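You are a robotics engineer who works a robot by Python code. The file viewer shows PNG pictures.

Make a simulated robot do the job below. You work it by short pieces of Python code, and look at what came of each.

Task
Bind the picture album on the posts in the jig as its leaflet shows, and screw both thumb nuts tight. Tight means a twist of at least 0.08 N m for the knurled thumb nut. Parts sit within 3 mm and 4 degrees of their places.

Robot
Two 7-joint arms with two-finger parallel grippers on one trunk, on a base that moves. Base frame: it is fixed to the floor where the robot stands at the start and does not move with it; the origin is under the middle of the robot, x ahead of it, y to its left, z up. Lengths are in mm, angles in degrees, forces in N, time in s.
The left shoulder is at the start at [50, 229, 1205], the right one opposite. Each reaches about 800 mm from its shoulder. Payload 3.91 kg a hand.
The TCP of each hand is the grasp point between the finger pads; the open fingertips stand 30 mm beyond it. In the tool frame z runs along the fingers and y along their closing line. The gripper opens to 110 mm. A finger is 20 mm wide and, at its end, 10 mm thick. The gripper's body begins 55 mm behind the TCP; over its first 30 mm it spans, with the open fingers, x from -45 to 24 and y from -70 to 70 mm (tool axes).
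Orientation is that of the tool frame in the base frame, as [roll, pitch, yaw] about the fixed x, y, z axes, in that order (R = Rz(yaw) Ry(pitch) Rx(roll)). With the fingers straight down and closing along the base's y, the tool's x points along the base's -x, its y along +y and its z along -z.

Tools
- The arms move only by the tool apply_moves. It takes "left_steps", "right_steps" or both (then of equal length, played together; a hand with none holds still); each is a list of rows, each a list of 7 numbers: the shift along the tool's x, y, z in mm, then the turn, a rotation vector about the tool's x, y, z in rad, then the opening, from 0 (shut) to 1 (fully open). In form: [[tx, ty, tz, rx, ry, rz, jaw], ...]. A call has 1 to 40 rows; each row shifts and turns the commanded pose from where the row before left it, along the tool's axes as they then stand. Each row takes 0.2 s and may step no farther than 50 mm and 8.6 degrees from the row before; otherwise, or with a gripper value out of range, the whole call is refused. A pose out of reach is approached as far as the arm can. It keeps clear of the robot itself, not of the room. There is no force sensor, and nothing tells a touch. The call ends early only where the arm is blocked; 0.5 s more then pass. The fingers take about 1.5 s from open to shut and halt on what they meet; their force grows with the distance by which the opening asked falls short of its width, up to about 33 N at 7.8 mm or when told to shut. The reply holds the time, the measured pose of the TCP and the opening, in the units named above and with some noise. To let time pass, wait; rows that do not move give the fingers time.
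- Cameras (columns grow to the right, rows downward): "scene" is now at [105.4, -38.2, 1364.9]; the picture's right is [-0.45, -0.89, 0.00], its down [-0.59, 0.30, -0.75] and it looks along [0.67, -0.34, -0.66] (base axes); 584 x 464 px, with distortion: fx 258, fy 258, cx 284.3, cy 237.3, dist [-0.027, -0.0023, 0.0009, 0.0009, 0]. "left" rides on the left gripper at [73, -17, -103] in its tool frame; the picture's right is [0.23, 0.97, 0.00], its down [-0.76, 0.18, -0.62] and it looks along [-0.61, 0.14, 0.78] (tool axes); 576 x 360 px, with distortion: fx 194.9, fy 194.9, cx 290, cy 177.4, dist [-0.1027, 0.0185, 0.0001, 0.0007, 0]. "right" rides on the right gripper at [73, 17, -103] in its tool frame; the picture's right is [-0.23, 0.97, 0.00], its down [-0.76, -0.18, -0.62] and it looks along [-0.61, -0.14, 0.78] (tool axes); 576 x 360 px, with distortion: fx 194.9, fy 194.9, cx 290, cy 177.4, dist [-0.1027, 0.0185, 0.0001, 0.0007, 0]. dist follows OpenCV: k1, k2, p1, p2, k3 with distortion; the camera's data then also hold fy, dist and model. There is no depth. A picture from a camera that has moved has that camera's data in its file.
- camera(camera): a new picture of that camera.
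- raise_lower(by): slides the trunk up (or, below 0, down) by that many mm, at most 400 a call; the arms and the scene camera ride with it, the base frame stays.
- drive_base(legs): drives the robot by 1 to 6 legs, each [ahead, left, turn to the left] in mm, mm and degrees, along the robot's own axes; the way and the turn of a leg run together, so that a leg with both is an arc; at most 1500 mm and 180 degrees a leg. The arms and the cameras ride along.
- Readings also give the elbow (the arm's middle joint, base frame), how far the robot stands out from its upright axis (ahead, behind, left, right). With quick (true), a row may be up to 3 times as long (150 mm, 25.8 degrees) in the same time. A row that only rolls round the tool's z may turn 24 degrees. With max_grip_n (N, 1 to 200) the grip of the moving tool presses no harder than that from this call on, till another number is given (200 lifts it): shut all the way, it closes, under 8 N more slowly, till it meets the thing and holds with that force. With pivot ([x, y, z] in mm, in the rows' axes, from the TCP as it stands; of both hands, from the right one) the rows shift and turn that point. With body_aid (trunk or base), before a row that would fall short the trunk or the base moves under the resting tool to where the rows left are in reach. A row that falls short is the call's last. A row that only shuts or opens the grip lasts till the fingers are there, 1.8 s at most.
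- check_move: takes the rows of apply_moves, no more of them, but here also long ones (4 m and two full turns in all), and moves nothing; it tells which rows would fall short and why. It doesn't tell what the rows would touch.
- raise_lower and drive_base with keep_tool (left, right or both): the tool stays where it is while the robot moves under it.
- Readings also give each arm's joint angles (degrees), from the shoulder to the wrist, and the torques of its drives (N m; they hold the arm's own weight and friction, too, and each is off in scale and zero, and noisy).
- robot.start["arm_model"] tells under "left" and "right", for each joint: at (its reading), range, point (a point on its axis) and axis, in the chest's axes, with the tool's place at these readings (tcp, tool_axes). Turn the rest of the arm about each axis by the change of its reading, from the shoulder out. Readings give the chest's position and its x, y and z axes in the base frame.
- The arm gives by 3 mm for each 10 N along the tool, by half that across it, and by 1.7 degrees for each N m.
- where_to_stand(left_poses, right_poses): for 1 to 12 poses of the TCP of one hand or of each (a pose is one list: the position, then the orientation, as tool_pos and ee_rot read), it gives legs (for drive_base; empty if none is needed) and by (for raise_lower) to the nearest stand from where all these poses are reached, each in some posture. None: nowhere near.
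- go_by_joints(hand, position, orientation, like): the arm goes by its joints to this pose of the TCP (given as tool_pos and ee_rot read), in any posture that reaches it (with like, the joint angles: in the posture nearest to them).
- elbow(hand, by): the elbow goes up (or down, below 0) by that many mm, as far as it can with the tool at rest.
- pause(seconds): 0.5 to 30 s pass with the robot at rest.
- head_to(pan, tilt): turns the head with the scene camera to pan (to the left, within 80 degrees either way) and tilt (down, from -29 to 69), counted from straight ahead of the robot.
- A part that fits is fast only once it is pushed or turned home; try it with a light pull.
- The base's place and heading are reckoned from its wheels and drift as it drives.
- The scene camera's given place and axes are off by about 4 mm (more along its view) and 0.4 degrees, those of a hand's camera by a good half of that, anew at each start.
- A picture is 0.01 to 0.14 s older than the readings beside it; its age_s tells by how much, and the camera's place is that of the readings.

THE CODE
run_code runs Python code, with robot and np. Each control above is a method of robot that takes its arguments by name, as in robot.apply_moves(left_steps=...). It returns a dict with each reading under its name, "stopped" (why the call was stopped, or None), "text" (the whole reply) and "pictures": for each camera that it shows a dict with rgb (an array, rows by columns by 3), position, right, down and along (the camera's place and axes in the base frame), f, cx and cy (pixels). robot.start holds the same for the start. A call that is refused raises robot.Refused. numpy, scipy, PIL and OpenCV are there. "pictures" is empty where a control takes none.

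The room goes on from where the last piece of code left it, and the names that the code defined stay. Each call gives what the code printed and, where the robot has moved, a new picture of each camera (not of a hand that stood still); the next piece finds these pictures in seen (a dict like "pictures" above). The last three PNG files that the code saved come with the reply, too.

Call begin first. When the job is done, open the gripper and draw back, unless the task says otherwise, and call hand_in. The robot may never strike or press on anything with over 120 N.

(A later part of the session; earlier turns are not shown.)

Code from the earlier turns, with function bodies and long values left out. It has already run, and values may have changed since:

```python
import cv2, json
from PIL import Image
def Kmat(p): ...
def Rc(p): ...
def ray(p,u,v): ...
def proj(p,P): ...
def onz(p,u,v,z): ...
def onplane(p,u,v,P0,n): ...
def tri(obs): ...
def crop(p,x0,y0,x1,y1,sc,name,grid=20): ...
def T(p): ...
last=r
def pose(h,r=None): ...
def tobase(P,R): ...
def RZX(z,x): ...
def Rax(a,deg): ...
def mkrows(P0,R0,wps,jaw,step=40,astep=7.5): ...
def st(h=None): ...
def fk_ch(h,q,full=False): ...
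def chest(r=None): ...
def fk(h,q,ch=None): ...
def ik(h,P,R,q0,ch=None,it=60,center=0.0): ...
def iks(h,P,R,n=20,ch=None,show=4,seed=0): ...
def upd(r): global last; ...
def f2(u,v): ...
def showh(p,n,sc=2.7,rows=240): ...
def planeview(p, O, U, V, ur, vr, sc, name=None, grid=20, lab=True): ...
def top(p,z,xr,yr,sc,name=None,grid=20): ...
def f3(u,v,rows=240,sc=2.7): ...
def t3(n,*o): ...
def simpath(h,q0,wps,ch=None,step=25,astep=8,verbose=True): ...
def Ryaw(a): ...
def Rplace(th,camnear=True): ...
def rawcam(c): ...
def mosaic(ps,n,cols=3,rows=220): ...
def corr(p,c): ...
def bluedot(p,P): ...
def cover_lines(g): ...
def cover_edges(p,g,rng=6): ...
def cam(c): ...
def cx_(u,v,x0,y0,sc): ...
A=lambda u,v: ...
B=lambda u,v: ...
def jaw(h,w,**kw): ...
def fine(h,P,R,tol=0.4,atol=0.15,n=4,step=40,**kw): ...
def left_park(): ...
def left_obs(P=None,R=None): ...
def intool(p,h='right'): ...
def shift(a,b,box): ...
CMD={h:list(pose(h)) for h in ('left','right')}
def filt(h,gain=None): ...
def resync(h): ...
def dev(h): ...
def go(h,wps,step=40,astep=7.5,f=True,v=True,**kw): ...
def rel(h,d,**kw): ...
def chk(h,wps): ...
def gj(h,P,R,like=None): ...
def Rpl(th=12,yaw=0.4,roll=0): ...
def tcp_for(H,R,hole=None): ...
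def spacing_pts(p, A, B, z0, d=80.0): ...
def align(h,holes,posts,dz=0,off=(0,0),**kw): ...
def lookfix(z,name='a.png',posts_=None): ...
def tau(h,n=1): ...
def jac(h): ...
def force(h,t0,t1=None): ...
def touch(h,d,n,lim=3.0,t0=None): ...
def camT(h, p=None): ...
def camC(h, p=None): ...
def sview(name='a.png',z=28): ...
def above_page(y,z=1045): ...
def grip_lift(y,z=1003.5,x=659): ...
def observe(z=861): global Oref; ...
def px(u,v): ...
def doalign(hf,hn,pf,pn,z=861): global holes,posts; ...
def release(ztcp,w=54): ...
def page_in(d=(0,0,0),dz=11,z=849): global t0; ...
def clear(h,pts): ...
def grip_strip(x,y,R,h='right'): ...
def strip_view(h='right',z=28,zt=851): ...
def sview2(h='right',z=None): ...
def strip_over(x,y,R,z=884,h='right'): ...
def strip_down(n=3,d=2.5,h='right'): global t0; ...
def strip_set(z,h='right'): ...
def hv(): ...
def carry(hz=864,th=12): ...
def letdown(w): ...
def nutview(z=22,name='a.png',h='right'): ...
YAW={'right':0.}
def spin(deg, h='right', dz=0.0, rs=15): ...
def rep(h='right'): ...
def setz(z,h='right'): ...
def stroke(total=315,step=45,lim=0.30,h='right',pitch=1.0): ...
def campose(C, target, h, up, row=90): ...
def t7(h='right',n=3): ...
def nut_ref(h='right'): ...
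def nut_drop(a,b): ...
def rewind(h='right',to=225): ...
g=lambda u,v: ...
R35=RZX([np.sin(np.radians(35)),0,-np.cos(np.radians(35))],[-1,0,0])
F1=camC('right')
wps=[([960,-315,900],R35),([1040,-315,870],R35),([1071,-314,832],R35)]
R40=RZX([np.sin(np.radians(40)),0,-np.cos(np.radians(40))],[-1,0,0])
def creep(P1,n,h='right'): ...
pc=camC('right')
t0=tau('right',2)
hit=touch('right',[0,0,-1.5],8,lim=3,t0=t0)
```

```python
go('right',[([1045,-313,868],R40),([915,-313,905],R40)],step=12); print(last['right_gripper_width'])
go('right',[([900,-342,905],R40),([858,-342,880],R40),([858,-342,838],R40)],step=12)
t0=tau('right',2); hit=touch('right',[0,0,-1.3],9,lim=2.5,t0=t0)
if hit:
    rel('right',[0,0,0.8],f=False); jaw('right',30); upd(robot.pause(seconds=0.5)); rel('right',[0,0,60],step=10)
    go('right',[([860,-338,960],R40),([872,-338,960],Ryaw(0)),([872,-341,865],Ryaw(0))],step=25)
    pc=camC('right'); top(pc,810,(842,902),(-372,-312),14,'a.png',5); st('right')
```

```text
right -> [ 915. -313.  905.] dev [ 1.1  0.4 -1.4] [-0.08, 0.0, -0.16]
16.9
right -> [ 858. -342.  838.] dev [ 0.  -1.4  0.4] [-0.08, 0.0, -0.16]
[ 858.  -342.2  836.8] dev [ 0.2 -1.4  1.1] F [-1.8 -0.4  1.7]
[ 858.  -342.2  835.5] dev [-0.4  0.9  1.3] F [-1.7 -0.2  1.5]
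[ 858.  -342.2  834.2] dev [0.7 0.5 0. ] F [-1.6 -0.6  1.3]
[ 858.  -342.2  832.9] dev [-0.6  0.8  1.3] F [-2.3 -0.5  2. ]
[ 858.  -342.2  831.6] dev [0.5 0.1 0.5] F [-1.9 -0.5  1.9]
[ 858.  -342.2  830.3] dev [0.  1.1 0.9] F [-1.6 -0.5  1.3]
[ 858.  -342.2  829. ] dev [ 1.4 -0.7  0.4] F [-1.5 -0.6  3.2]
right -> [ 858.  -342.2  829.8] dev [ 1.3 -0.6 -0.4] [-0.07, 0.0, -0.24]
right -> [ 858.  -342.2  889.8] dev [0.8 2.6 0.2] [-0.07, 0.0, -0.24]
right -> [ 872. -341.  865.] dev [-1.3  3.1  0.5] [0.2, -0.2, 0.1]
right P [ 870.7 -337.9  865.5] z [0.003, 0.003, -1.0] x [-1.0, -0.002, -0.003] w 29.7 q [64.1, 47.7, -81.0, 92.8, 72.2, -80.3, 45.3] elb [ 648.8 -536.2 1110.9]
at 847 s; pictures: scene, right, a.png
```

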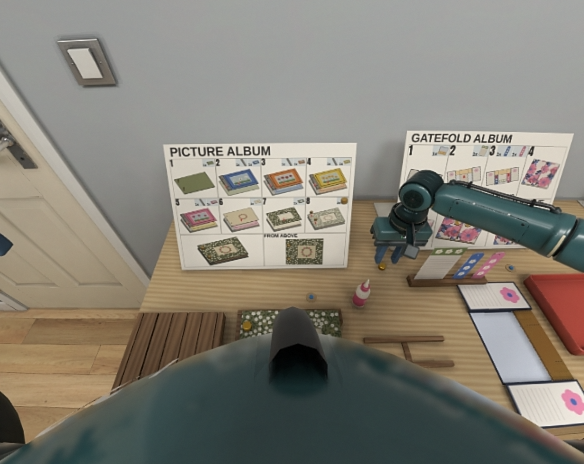

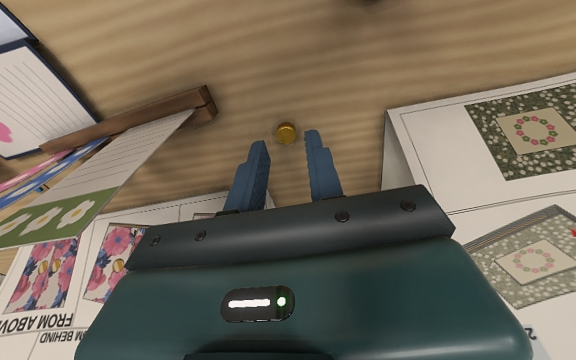

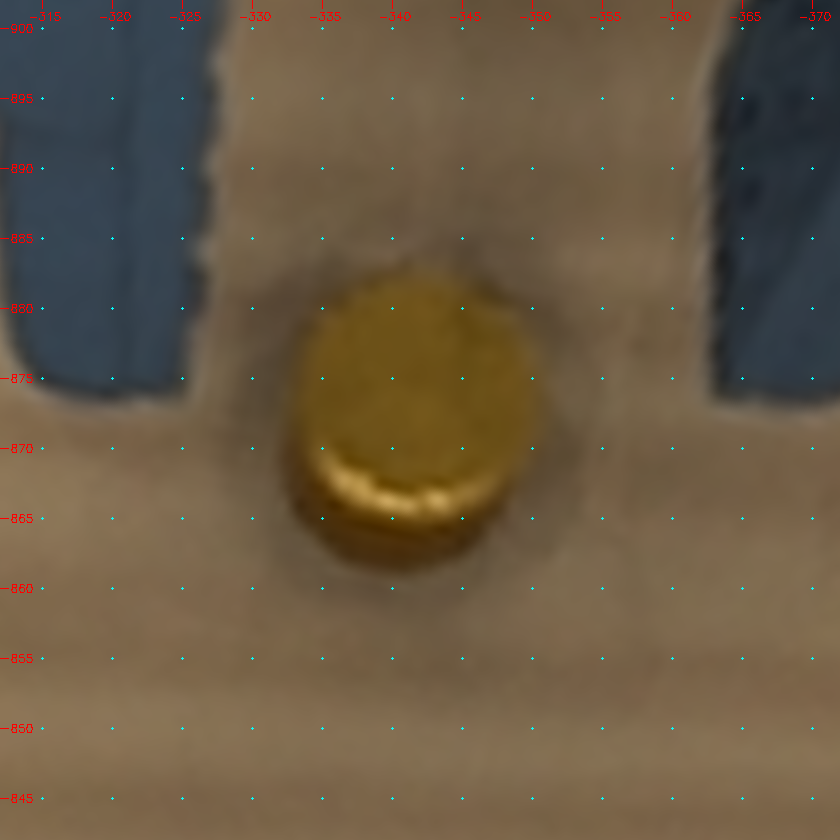

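```python
P=CMD['right'][0]; d=np.array([873.6,-342.0,0])-np.array([P[0],P[1],0]); rel('right',d+[0,0,-28],step=8,f=False)
t0=tau('right',2); hit=touch('right',[0,0,-1.3],9,lim=3,t0=t0); rel('right',[0,0,3.2],f=False); nutview();
```

```text
right -> [ 873.6 -342.   837.1] dev [-0.7  0.4 -1.3] [0.17, -0.17, 0.09]
[ 873.6 -342.   835.8] dev [-1.3 -0.2 -0.7] F [-0.2 -0.2  1.1]
[ 873.6 -342.   834.5] dev [-0.9  0.8  0.3] F [-0.3 -0.1  0.9]
[ 873.6 -342.   833.2] dev [-1.6  0.1  0.5] F [-0.5 -0.3  1.6]
[ 873.6 -342.   831.9] dev [-0.8 -0.1 -0.4] F [-0.2 -0.2  1.4]
[ 873.6 -342.   830.6] dev [-0.8  0.5  1.4] F [-0.1 -0.2  0.5]
[ 873.6 -342.   829.3] dev [-1.2 -0.5  0.4] F [ 0.2 -0.   0.2]
[ 873.6 -342.   828. ] dev [-1.3 -0.4  1.7] F [-1.4 -0.4  4.9]
right -> [ 873.6 -342.   831.2] dev [ 0.2  0.4 -0.9] [0.17, -0.17, -0.01]
at 852 s; pictures: scene, right, a.png
```

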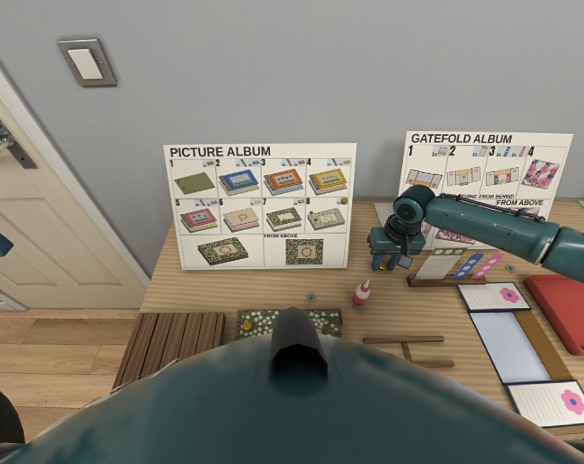

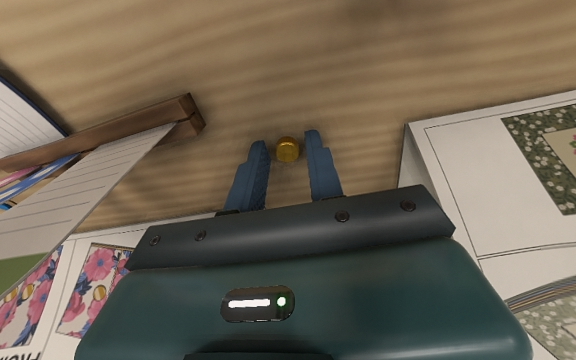

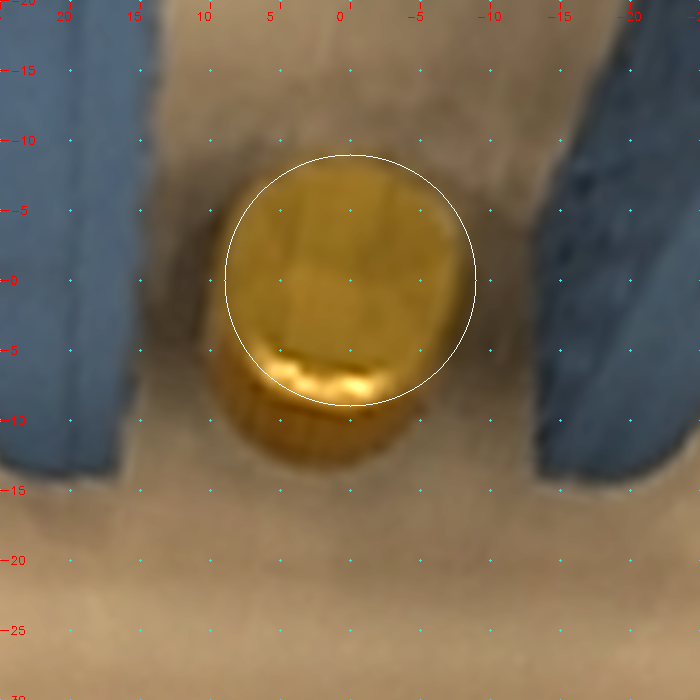

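```python
rel('right',[0.2,0.4,0],f=False); jaw('right',0,max_grip_n=15); rel('right',[0,0,30],step=8); print(last['right_gripper_width'])
go('right',[([865,-335,1000],Ryaw(0)),([800,-300,1010],Ryaw(0))],step=25)
r=upd(robot.drive_base(legs=[[-125,0,0],[0,105,0]])); upd(robot.pause(seconds=0.5)); print(chest()[0]); resync('right'); resync('left')
for P in ([670,-160,990],[665,-120,970],[655,-70,950],[648,-30,930],[644,-16,910]): go('right',[(P,Ryaw(0))],step=25)
go('right',[([644,-16,891],Ryaw(0))],step=8); st('right')
a=nutview(name=None); pc=camC('right'); b=top(pc,852,(600,650),(-40,10),14,None,5); Image.fromarray(np.hstack([a,np.clip(b*1.4,0,255).astype(np.uint8)])).save('a.png')
```

```text
right -> [ 873.8 -341.6  831.2] dev [ 0.2  0.1 -0.7] [0.17, -0.17, -0.01]
right -> [ 873.8 -341.6  861.2] dev [-0.9 -1.  -0.5] [0.17, -0.17, -0.01]
17.0
right -> [ 800. -300. 1010.] dev [-2.  -0.7 -0.8] [0.1, -0.4, 0.1]
[ 267.8   13.  1204.5]
right -> [ 670. -160.  990.] dev [ 1.1 -0.2 -2.1] [0.2, -0.1, 0.1]
right -> [ 665. -120.  970.] dev [ 0.2 -1.7 -0.9] [0.2, -0.1, 0.1]
right -> [655. -70. 950.] dev [ 0.5  1.  -0.4] [-0.3, -0.2, 0.1]
right -> [648. -30. 930.] dev [0.7 1.5 1.3] [-0.3, -0.3, 0.1]
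right -> [644. -16. 910.] dev [1.5 1.3 1. ] [-0.3, -0.2, 0.2]
right -> [644. -16. 891.] dev [-0.3  0.6 -0.7] [0.3, 0.3, -0.0]
right P [643.7 -15.4 890.3] z [-0.005, 0.005, -1.0] x [-1.0, 0.0, 0.005] w 17.0 q [66.4, 21.9, -87.1, 105.3, 67.8, -89.7, 82.9] elb [ 590.2 -311.6 1089.2]
at 866 s; pictures: scene, right, left, a.png
```

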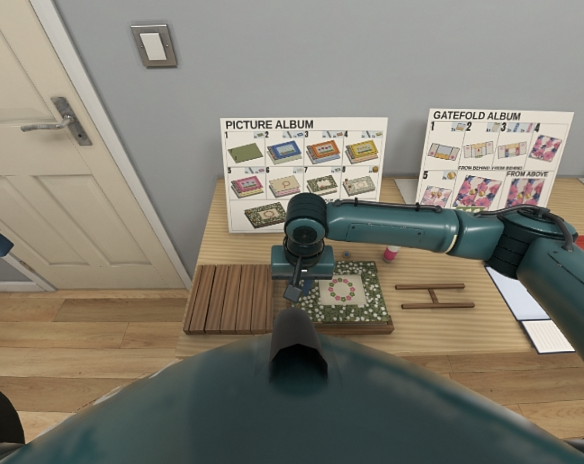

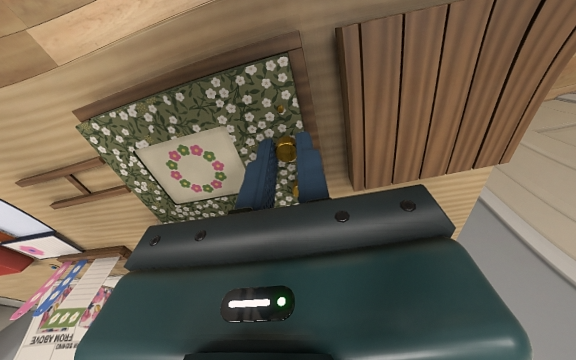

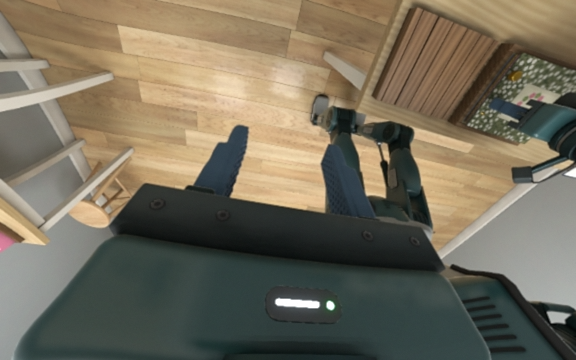

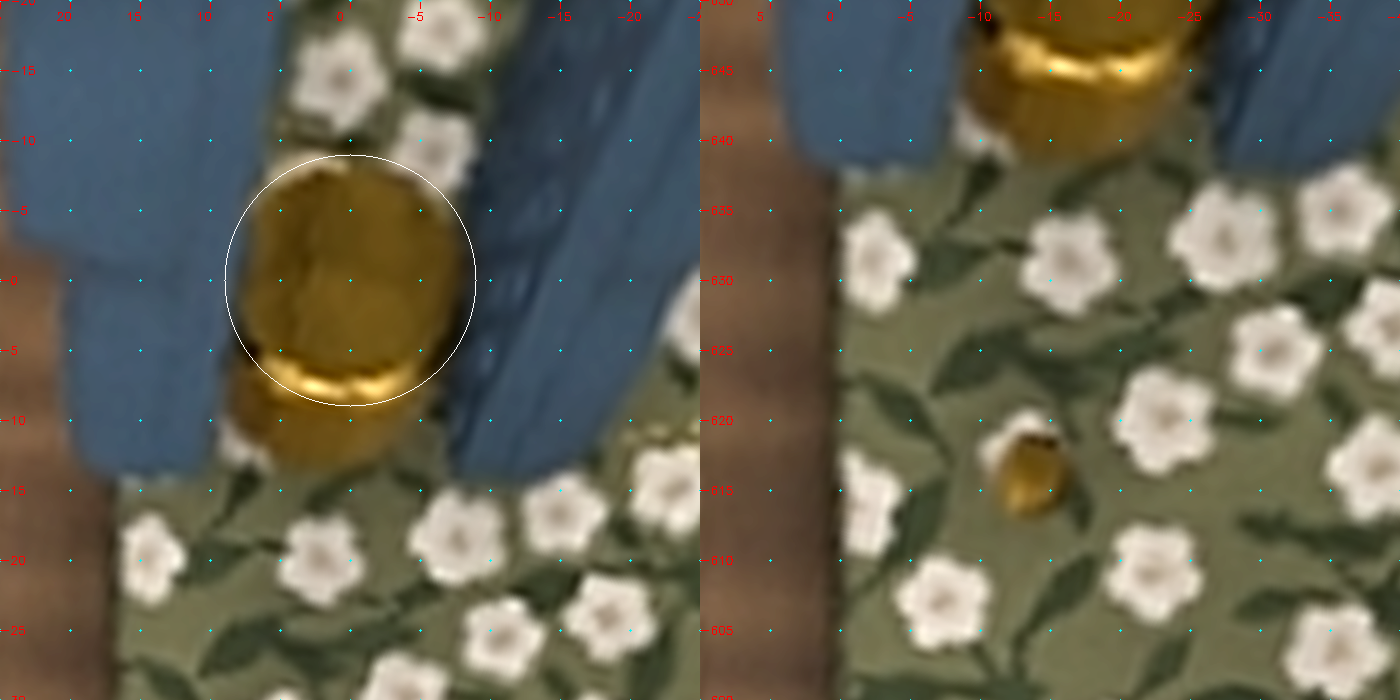

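```python
YAW['right']=0.
go('right',[([617.6,-14.8,890],Ryaw(0))],step=8,f=False); rel('right',[0,0,-3.5],f=False)
t0=tau('right',3); touch('right',[0,0,-1],11,lim=3,t0=t0); nutview();
```

```text
right -> [617.6 -14.8 890. ] dev [ 1.1  0.7 -0.6] [0.3, 0.3, -0.0]
right -> [617.6 -14.8 886.5] dev [ 0.7  0.7 -1.1] [0.3, 0.4, -0.0]
[617.6 -14.8 885.5] dev [ 1.5  1.  -0.5] F [-0.5 -0.3  0.8]
[617.6 -14.8 884.5] dev [ 0.5  1.7 -0.4] F [-0.4 -0.2  0.5]
[617.6 -14.8 883.5] dev [0.5 1.7 0.5] F [-0.   0.3 -0.6]
[617.6 -14.8 882.5] dev [0.5 0.1 1. ] F [0.1 0.3 0.2]
[617.6 -14.8 881.5] dev [-0.2 -0.4  1.2] F [-0.2 -0.3  0.8]
[617.6 -14.8 880.5] dev [1.  0.7 0.3] F [ 0.7 -0.1 -0.3]
[617.6 -14.8 879.5] dev [1.  0.7 1.3] F [-0.  -1.   3.4]
at 872 s; pictures: scene, right, a.png
```

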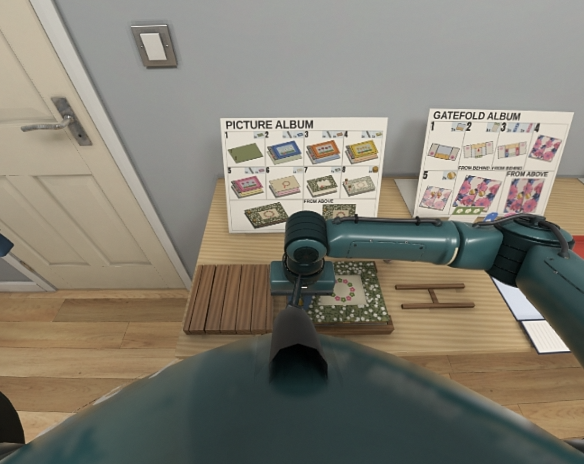

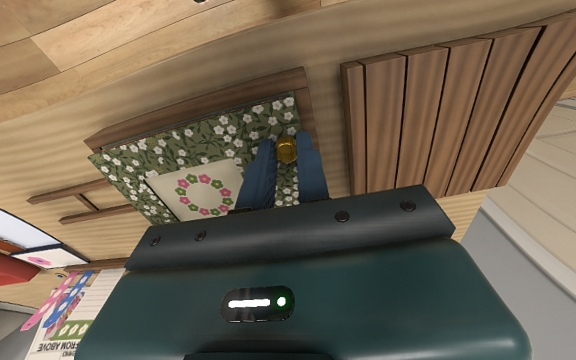

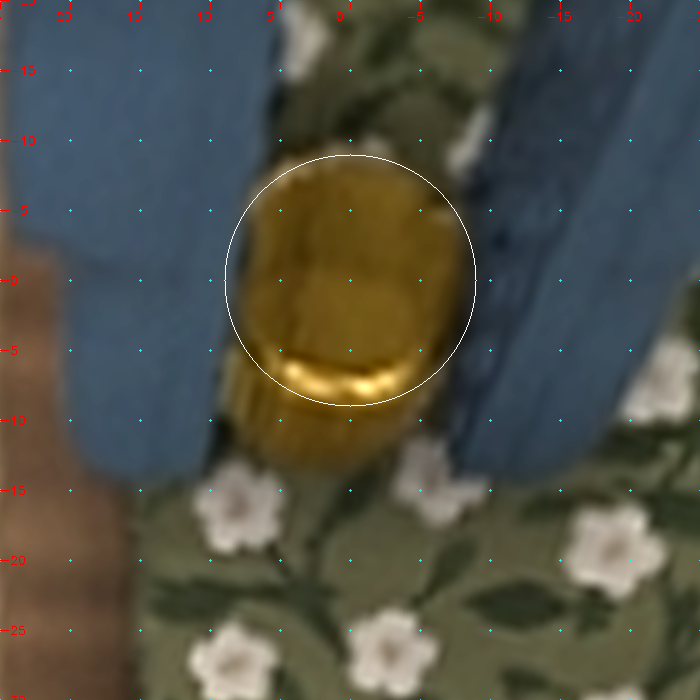

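```python
rep()
for i in range(3):
    spin(25); rep()
nutview()
```

```text
yaw 0 cmd [617.6 -14.8 879.5] dev [1.  0.7 1.3] [0.3, 0.3, -0.0] q7 87.0 tau [9.99, -0.63, 4.81, 1.55, 0.05, 0.38, 0.05] F [-0.  -1.   3.4] w 17.0
yaw -25 cmd [617.6 -14.8 879.5] dev [0.9 0.8 1.3] [0.3, 0.2, -0.0] q7 111.3 tau [9.86, -0.24, 4.64, 1.85, 0.06, 0.15, 0.15] F [0.2 0.2 2.9] w 17.0
yaw -50 cmd [617.6 -14.8 879.5] dev [1.  1.2 1.2] [-0.1, 0.0, -0.1] q7 134.8 tau [9.67, -0.06, 4.52, 1.88, 0.05, 0.19, 0.15] F [0.2 0.  3.4] w 17.0
yaw -75 cmd [617.6 -14.8 879.5] dev [1.2 1.1 1.1] [0.1, 0.1, -0.3] q7 158.5 tau [9.74, -1.01, 4.34, 2.0, 0.0, 0.05, 0.16] F [0.3 0.5 3. ] w 17.0
at 875 s; pictures: scene, right, a.png
```

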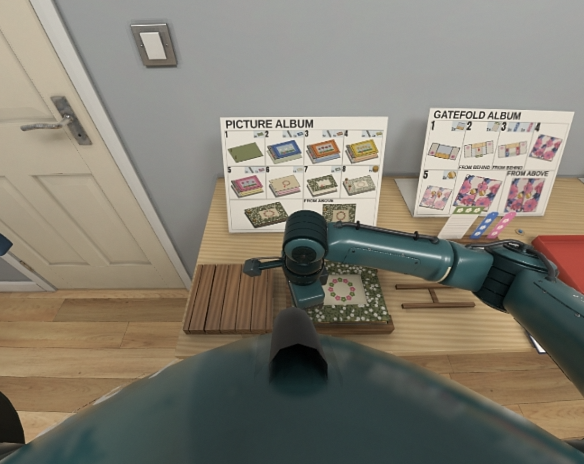

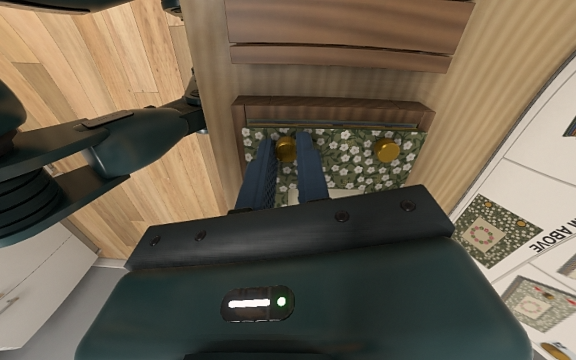

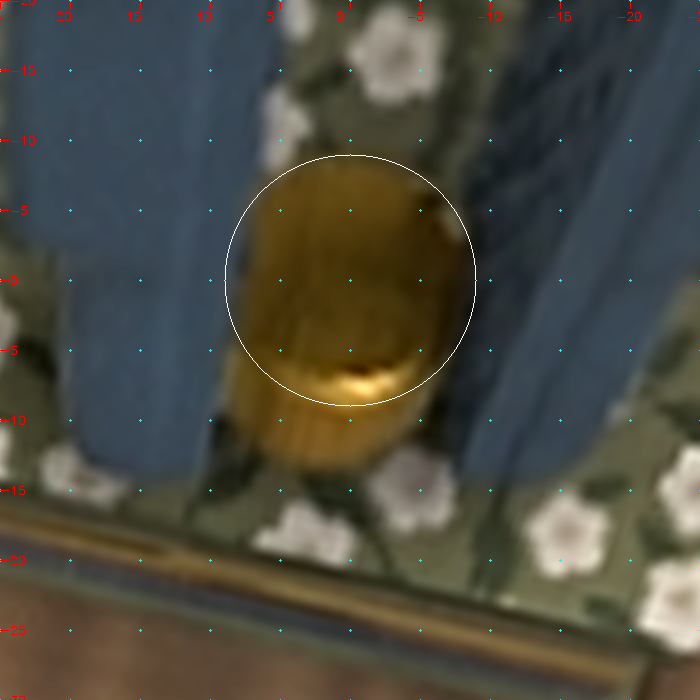

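```python
spin(8); rep()
setz(880.5); rep()
jaw('right',30); upd(robot.pause(seconds=0.5)); rep()
nutview(name='a.png')
```

```text
yaw -83 cmd [617.6 -14.8 879.5] dev [1.2 1.1 1.1] [0.3, -0.1, -0.2] q7 165.6 tau [9.86, -1.31, 4.75, 1.92, -0.02, 0.12, 0.13] F [0.1 0.1 2.3] w 17.0
yaw -83 cmd [617.6 -14.8 880.5] dev [1.2 1.1 0.1] [0.3, -0.1, -0.2] q7 165.7 tau [11.05, -1.15, 5.1, 2.79, 0.22, -0.01, 0.1] F [ 1.4  0.8 -1.3] w 17.0
yaw -83 cmd [617.6 -14.8 880.5] dev [1.2 1.1 0.1] [0.3, 0.0, -0.1] q7 165.6 tau [10.96, -1.13, 4.99, 2.43, 0.0, 0.16, 0.08] F [0.2 0.  0.3] w 30.1
at 877 s; pictures: scene, right, a.png
```

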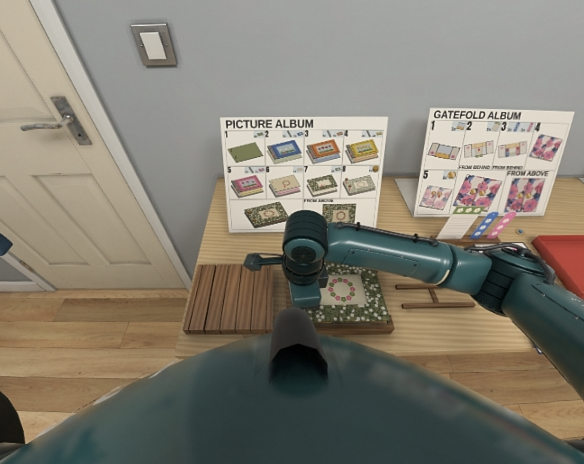

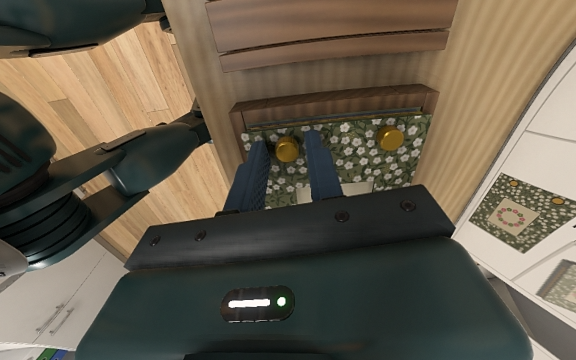

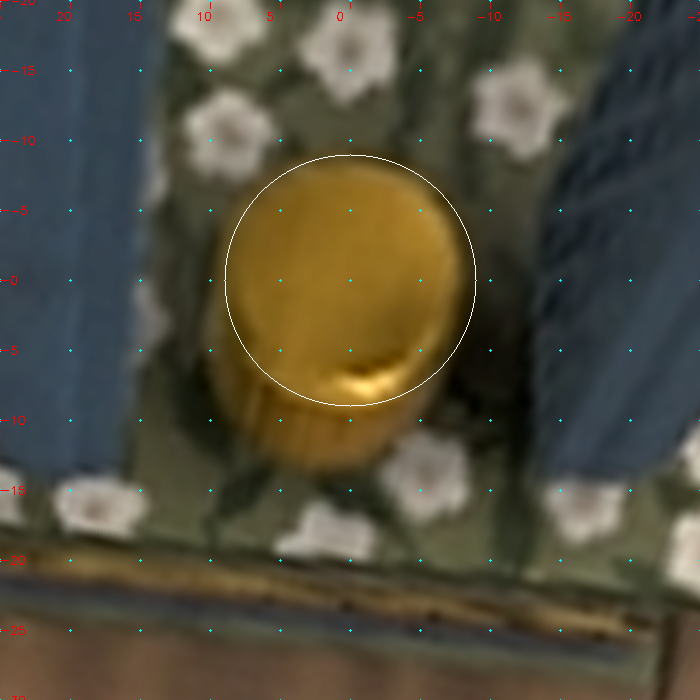

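```python
A0=nut_ref()
rewind(); rep()
nutview(name='a.png')
```

```text
yaw 225 cmd [617.6 -14.8 880.5] dev [1.  1.2 0.3] [-0.3, 0.1, 0.1] q7 -131.4 tau [12.3, -0.38, 5.61, 0.33, 0.08, 0.13, 0.08] F [-0.8  0.4 -0.6] w 30.1
at 881 s; pictures: scene, right, a.png
```

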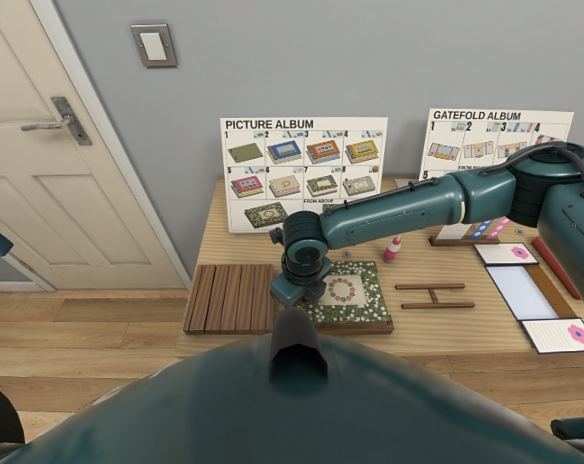

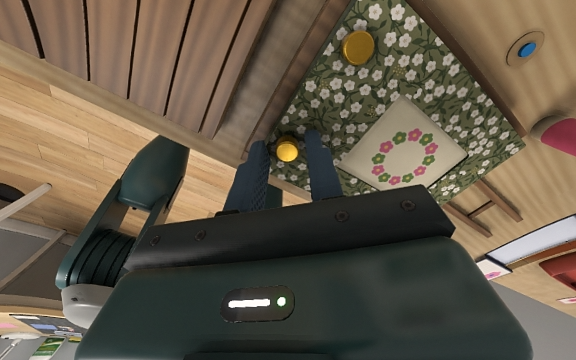

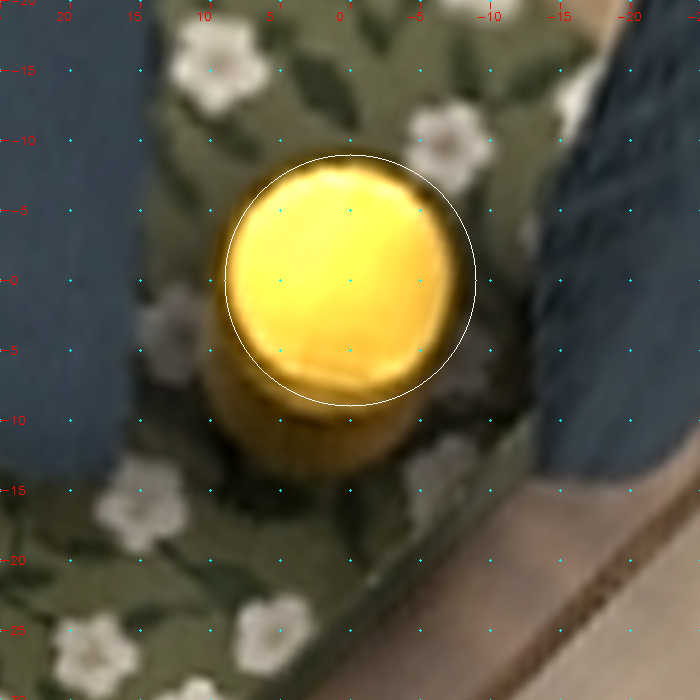

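```python
A=nut_ref()
setz(880.0)
def stroke2(total=300,step=50,lim=0.30,h='right',grip=15):
    jaw(h,0,max_grip_n=grip); out=[]
    for i in range(int(total/step)):
        spin(step,h); t=last[h+'_joint torques'][6]; out.append((round(YAW[h]),t,round(float(pose(h)[0][2]),1),round(float(force(h,t0)[2]),1)))
        if t>lim: print(out); return True
    print(out,last[h+'_gripper_width'],'q7',last[h+'_joint angles'][6]); return False
stroke2()
rewind(); rep()
B=nut_ref(); nut_drop(A,B)
nutview()
```

```text
[(175, 0.18, 880.6, 2.9), (125, 0.14, 880.6, -0.3), (75, 0.11, 880.4, -0.3), (25, 0.05, 880.4, -0.1), (-25, 0.14, 880.9, 0.6), (-75, 0.16, 880.8, 0.2)] 17.1 q7 156.9
yaw 225 cmd [617.6 -14.8 880. ] dev [-0.2  0.5  0.3] [-0.4, 0.4, -0.2] q7 -131.6 tau [12.38, -0.13, 5.63, 0.7, 0.1, 0.07, 0.09] F [-0.5  0.8 -1.2] w 30.1
nut [-0.15000000596046448, 0.8799999952316284] cover [-0.07999999821186066, 0.5400000214576721] drop 0.57 mm
at 895 s; pictures: scene, a.png
```

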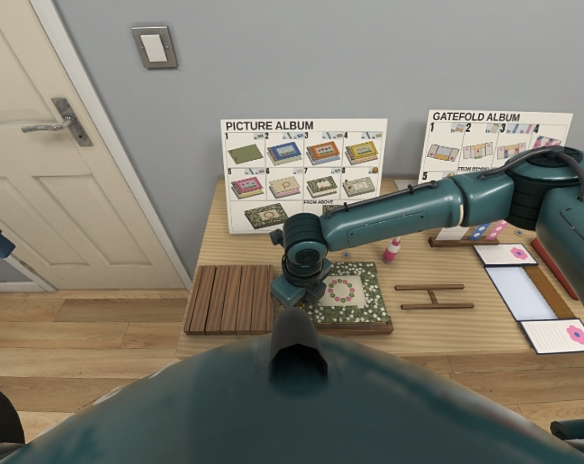

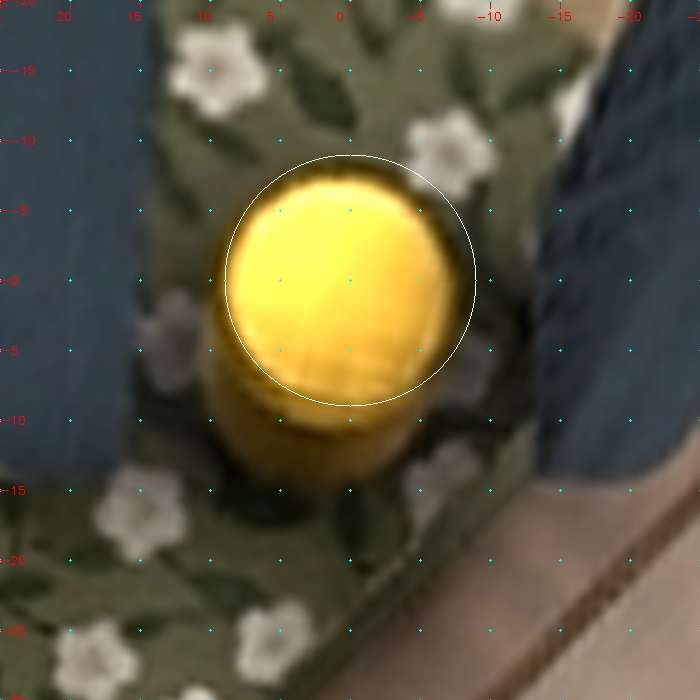

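```python
rel('right',[0,0,-1.5],f=False)
for k in range(2):
    A=nut_ref()
    hit=stroke2()
    rewind(); rep()
    B=nut_ref(); nut_drop(A,B)
    if hit: break
nutview()
```

```text
right -> [617.6 -14.8 878.5] dev [1.2 0.4 0.3] [-0.21, 0.21, -0.3]
[(175, 0.12, 878.1, -0.3), (125, 0.04, 878.7, -0.2), (75, 0.12, 878.9, -3.4), (25, 0.16, 879.2, -0.9), (-25, 0.16, 879.0, -2.4), (-75, 0.14, 878.5, -2.4)] 17.2 q7 157.4
yaw 225 cmd [617.6 -14.8 878.5] dev [-0.7  0.8 -0.2] [-0.1, 0.2, 0.1] q7 -131.3 tau [12.66, 0.36, 5.87, 0.46, 0.11, 0.05, 0.07] F [-0.7  1.  -2. ] w 30.0
nut [-0.8600000143051147, 0.07000000029802322] cover [-0.6499999761581421, -0.3799999952316284] drop 0.76 mm
[(175, 0.14, 877.6, -0.4), (125, 0.07, 877.5, -0.4), (75, 0.13, 877.4, 0.2), (25, 0.15, 877.3, -0.4), (-25, 0.08, 877.2, -0.5), (-75, 0.12, 878.0, -0.5)] 16.9 q7 157.2
yaw 225 cmd [617.6 -14.8 878.5] dev [0.6 1.  0.1] [0.2, 0.2, -0.1] q7 -131.6 tau [12.16, 0.24, 5.58, 0.55, 0.11, 0.17, 0.11] F [-0.6  0.4 -0.5] w 30.0
nut [-0.5, 0.7699999809265137] cover [-0.44999998807907104, 0.3100000023841858] drop 0.78 mm
at 926 s; pictures: scene, a.png
```

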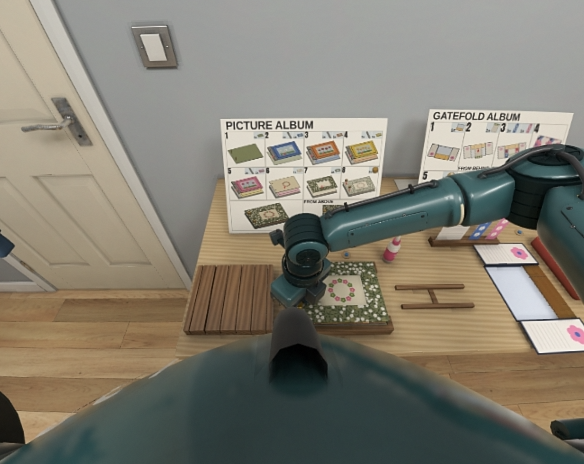

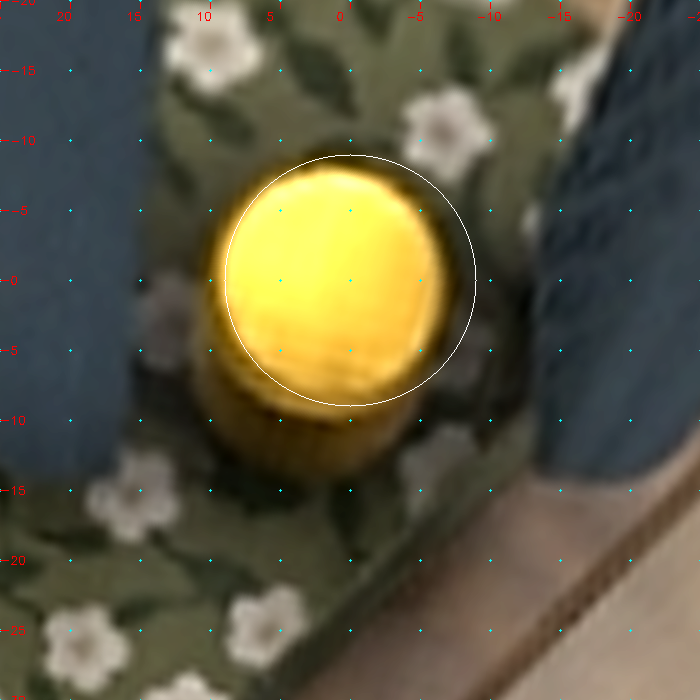

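```python
R=CMD['right'][1]
rel('right',R[:,1]*1.0+np.array([0,0,-0.5]),f=False)
a1=nutview(name=None)
A=nut_ref()
hit=stroke2()
jaw('right',30); upd(robot.pause(seconds=0.5)); a2=nutview(name=None)
rewind(); rep()
B=nut_ref(); nut_drop(A,B)
a3=nutview(name=None)
Image.fromarray(np.hstack([a1,a2,a3])).resize((1500,500)).save('a.png')
```

```text
right -> [618.3 -15.5 878. ] dev [0.2 0.3 0.3] [0.14, 0.14, -0.3]
[(175, 0.16, 878.1, -0.3), (125, 0.14, 878.4, -3.0), (75, 0.04, 877.8, -3.0), (25, 0.16, 878.3, -3.4), (-25, 0.09, 878.0, -1.5), (-75, 0.14, 878.4, -2.7)] 17.0 q7 157.2
yaw 225 cmd [618.3 -15.5 878. ] dev [-0.2  1.  -1.5] [-0.1, -0.0, 0.2] q7 -131.5 tau [11.74, -0.49, 5.54, 0.25, 0.04, 0.19, 0.07] F [-1.   0.1  0.6] w 30.2
nut [-1.3799999952316284, 0.7200000286102295] cover [-1.1299999952316284, 0.30000001192092896] drop 0.72 mm
at 942 s; pictures: scene, a.png
```

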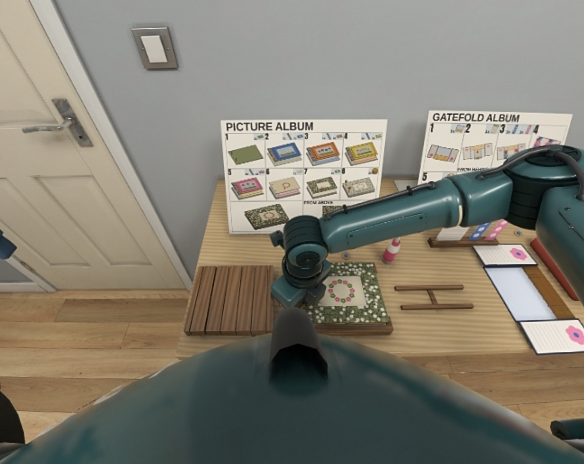

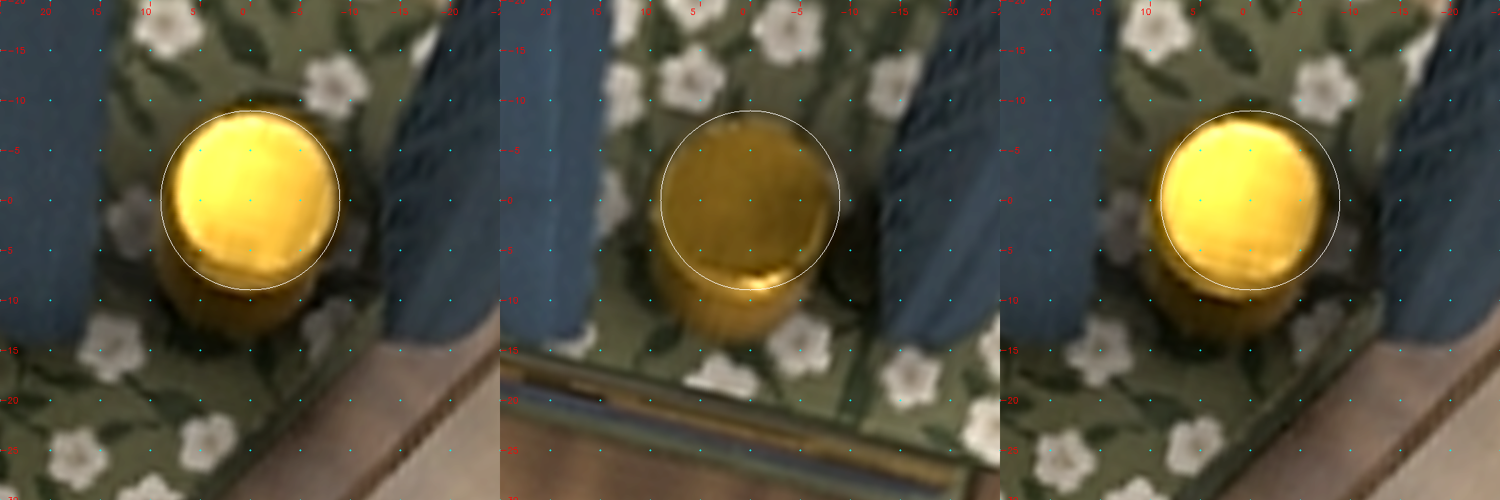

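```python
A=nut_ref()
hit=stroke2(step=20)
rewind(); rep()
B=nut_ref(); nut_drop(A,B)
nutview()
```

```text
[(205, 0.09, 876.5, -1.8), (185, 0.11, 876.4, -0.9), (165, 0.02, 876.6, -2.7), (145, 0.05, 877.5, -2.0), (125, 0.16, 877.8, -2.7), (105, 0.06, 878.2, -0.6), (85, 0.05, 877.8, -1.3), (65, 0.24, 878.2, -1.6), (45, 0.11, 878.5, -2.5), (25, 0.19, 878.6, -2.3), (5, 0.16, 878.4, -0.5), (-15, 0.13, 878.2, 2.0), (-35, 0.19, 878.1, 2.0), (-55, 0.2, 878.1, -0.1), (-75, 0.13, 878.2, 0.0)] 17.3 q7 157.6
yaw 225 cmd [618.3 -15.5 878. ] dev [-0.7  1.1 -0.2] [-0.1, 0.1, 0.1] q7 -131.7 tau [12.3, -0.28, 5.52, 0.49, 0.09, 0.2, 0.1] F [-0.7  0.2 -0.2] w 30.6
nut [-0.019999999552965164, 0.38999998569488525] cover [0.05000000074505806, 0.20999999344348907] drop 0.30 mm
at 964 s; pictures: scene, a.png
```

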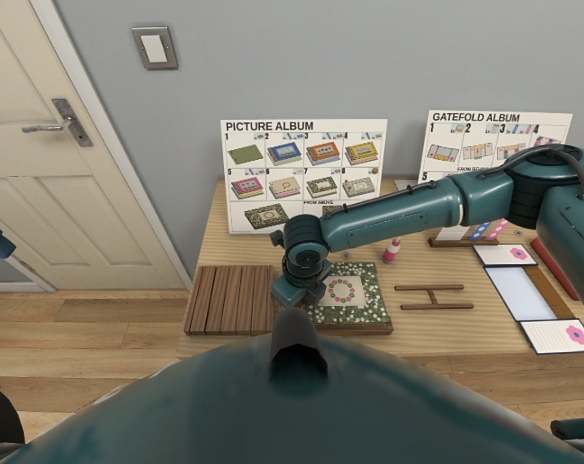

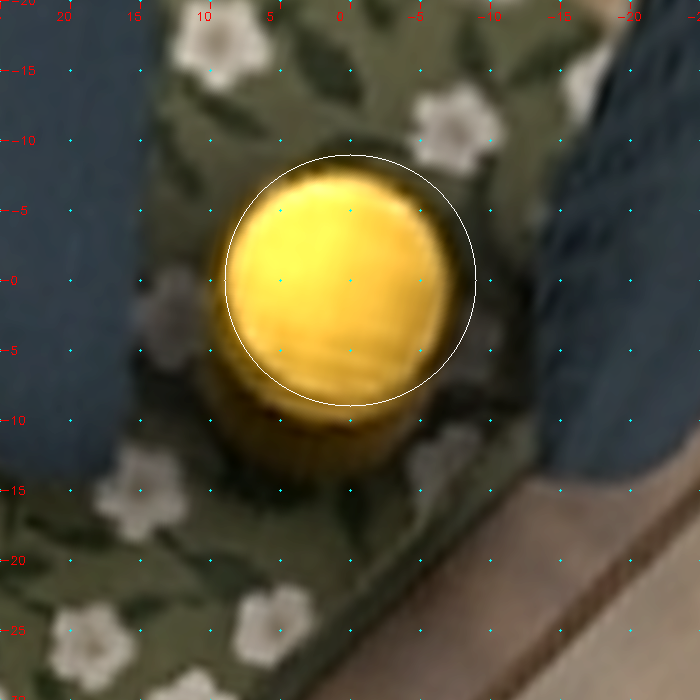

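```python
rel('right',[0,0,3],f=False); rel('right',[0,0,-3.7],f=False)
A=nut_ref()
# baseline twist with open fingers
base=[]
for i in range(3):
    spin(15); base.append(t7())
print('free',base)
jaw('right',0,max_grip_n=24); upd(robot.pause(seconds=0.5))
out=[]
for i in range(14):
    spin(15); out.append((round(YAW['right']),t7(),last['right_gripper_width']))
print(out); rep()
```

```text
right -> [618.3 -15.5 881. ] dev [-0.5  0.5  1.1] [0.0, 0.0, -0.1]
right -> [618.3 -15.5 877.3] dev [-0.7  2.5 -1. ] [-0.07, 0.07, -0.1]
free [0.07, 0.077, 0.077]
[(165, 0.14, 17.1), (150, 0.193, 17.0), (135, 0.147, 17.1), (120, 0.163, 16.9), (105, 0.15, 17.3), (90, 0.18, 16.9), (75, 0.147, 17.1), (60, 0.153, 17.0), (45, 0.167, 17.4), (30, 0.15, 17.0), (15, 0.16, 17.2), (0, 0.167, 17.0), (-15, 0.167, 17.0), (-30, 0.173, 17.1)]
yaw -30 cmd [618.3 -15.5 877.3] dev [-1.1  0.5  0.6] [0.1, 0.0, -0.0] q7 115.2 tau [11.21, -0.43, 5.29, 2.08, -0.07, 0.08, 0.13] F [-0.4  0.6  0.1] w 17.1
at 1002 s; pictures: scene, right
```

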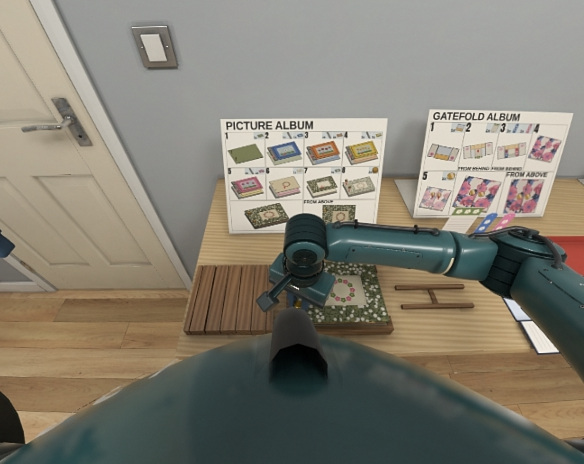

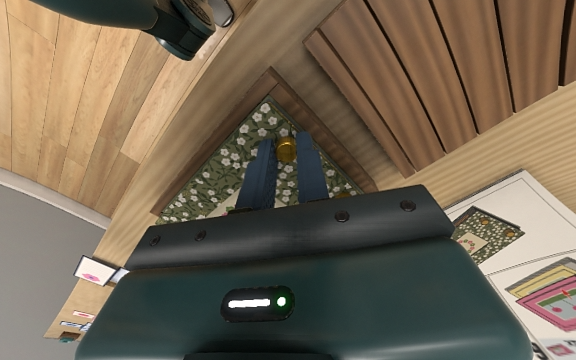

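```python
out=[]
for i in range(11):
    spin(4); out.append((round(YAW['right']),t7(n=4),last['right_gripper_width']))
print(out); rep()
rewind(); rep()
B=nut_ref(); nut_drop(A,B)
nutview()
```

```text
[(-34, 0.268, 17.3), (-38, 0.22, 17.2), (-42, 0.193, 17.3), (-46, 0.168, 17.2), (-50, 0.152, 17.1), (-54, 0.108, 17.2), (-58, 0.18, 17.1), (-62, 0.24, 16.7), (-66, 0.237, 16.8), (-70, 0.2, 17.2), (-74, 0.188, 17.2)]
yaw -74 cmd [618.3 -15.5 877.3] dev [ 1.5 -1.2  1. ] [0.2, -0.2, -0.0] q7 156.7 tau [10.81, -0.99, 5.0, 2.46, 0.05, 0.17, 0.16] F [ 0.4 -0.   0.4] w 17.2
yaw 225 cmd [618.3 -15.5 877.3] dev [0.9 0.7 0.4] [0.1, 0.2, 0.1] q7 -131.7 tau [12.19, 0.25, 5.45, 0.89, 0.05, 0.22, 0.09] F [-0.7  0.1 -0.1] w 30.2
nut [0.3100000023841858, -0.5299999713897705] cover [0.23999999463558197, -0.5699999928474426] drop 0.06 mm
at 1043 s; pictures: scene, right, a.png
```

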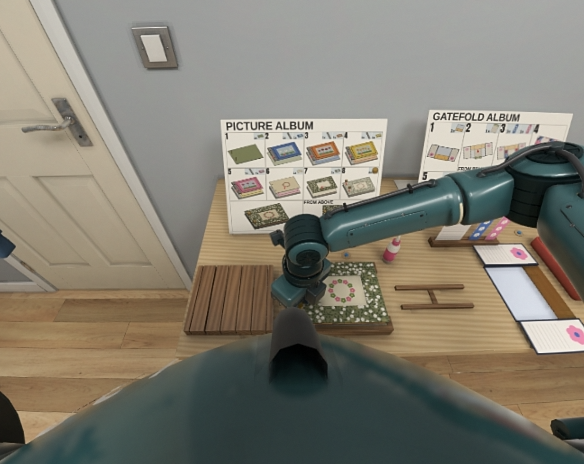

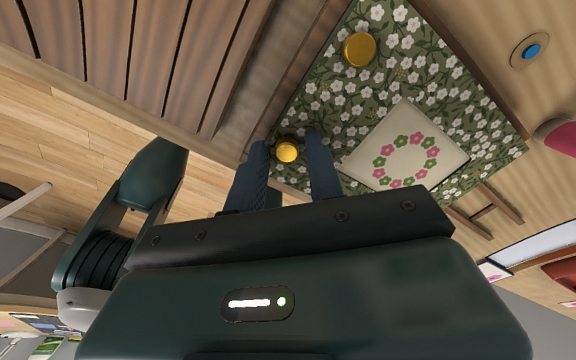

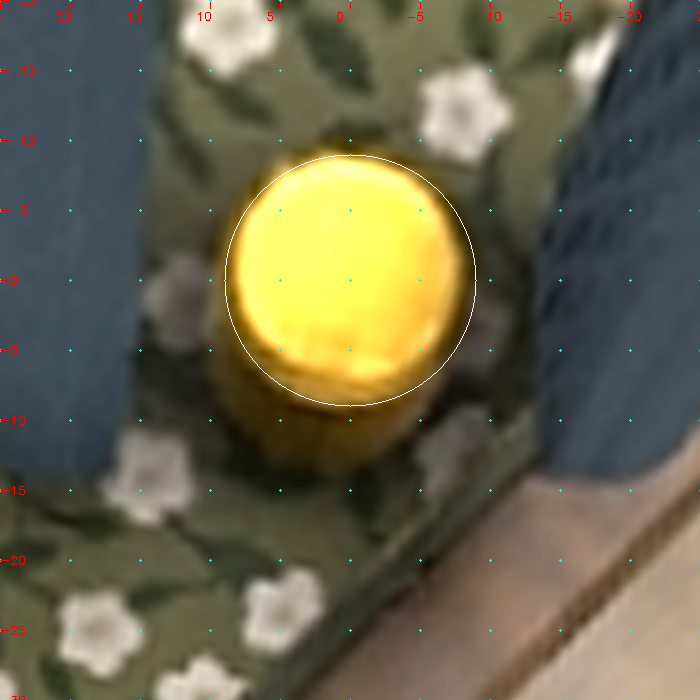

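```python
rel('right',[0,0,30],f=False)
spin(135,rs=22)
R=CMD['right'][1]
go('right',[(np.array([700.3,-15.7,907.3]),R)],f=False)
rel('right',[0,0,-17],f=False)
rep()
nutview(z=22+13)
```

```text
right -> [618.3 -15.5 907.3] dev [ 0.6  0.5 -0.9] [0.21, 0.21, -0.2]
right -> [700.3 -15.7 907.3] dev [ 0.4 -0.7  0.3] [0.1, 0.1, -0.1]
right -> [700.3 -15.7 890.3] dev [0.2 0.1 0.6] [0.1, 0.0, -0.0]
yaw 90 cmd [700.3 -15.7 890.3] dev [0.2 0.1 0.6] [0.1, 0.0, -0.0] q7 -13.6 tau [13.59, -0.62, 5.93, 0.73, -0.05, 0.16, 0.15] F [-1.   0.6 -2.5] w 30.2
at 1047 s; pictures: scene, right, a.png
```

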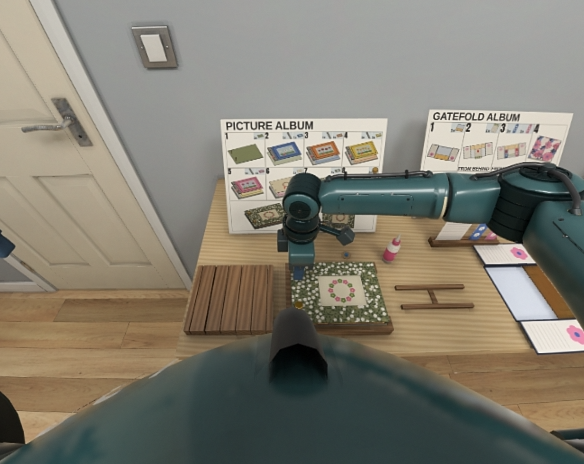

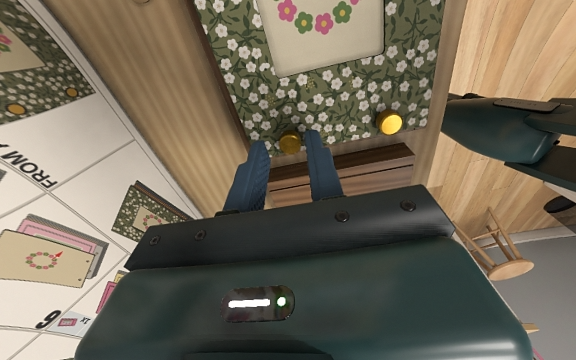

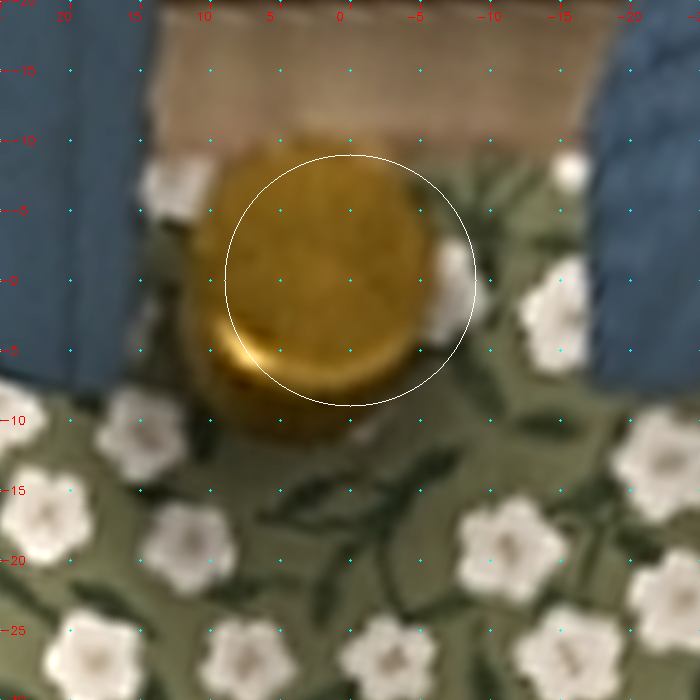

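```python
R=CMD['right'][1]
rel('right',R[:,0]*-1.0+R[:,1]*1.8+np.array([0,0,-6]),f=False)
t0=tau('right',2)
rel('right',[0,0,-6.6],f=False); rep()
nutview()
```

```text
right -> [698.5 -14.7 884.3] dev [ 0.4  0.2 -0.7] [0.1, 0.0, -0.0]
right -> [698.5 -14.7 877.7] dev [ 0.6 -0.9  0.6] [0.1, -0.1, -0.1]
yaw 90 cmd [698.5 -14.7 877.7] dev [ 0.6 -0.9  0.6] [0.1, -0.1, -0.1] q7 -13.3 tau [13.65, -0.74, 5.79, 0.74, 0.03, 0.17, 0.12] F [ 0.1 -0.2 -0. ] w 30.2
at 1049 s; pictures: scene, right, a.png
```

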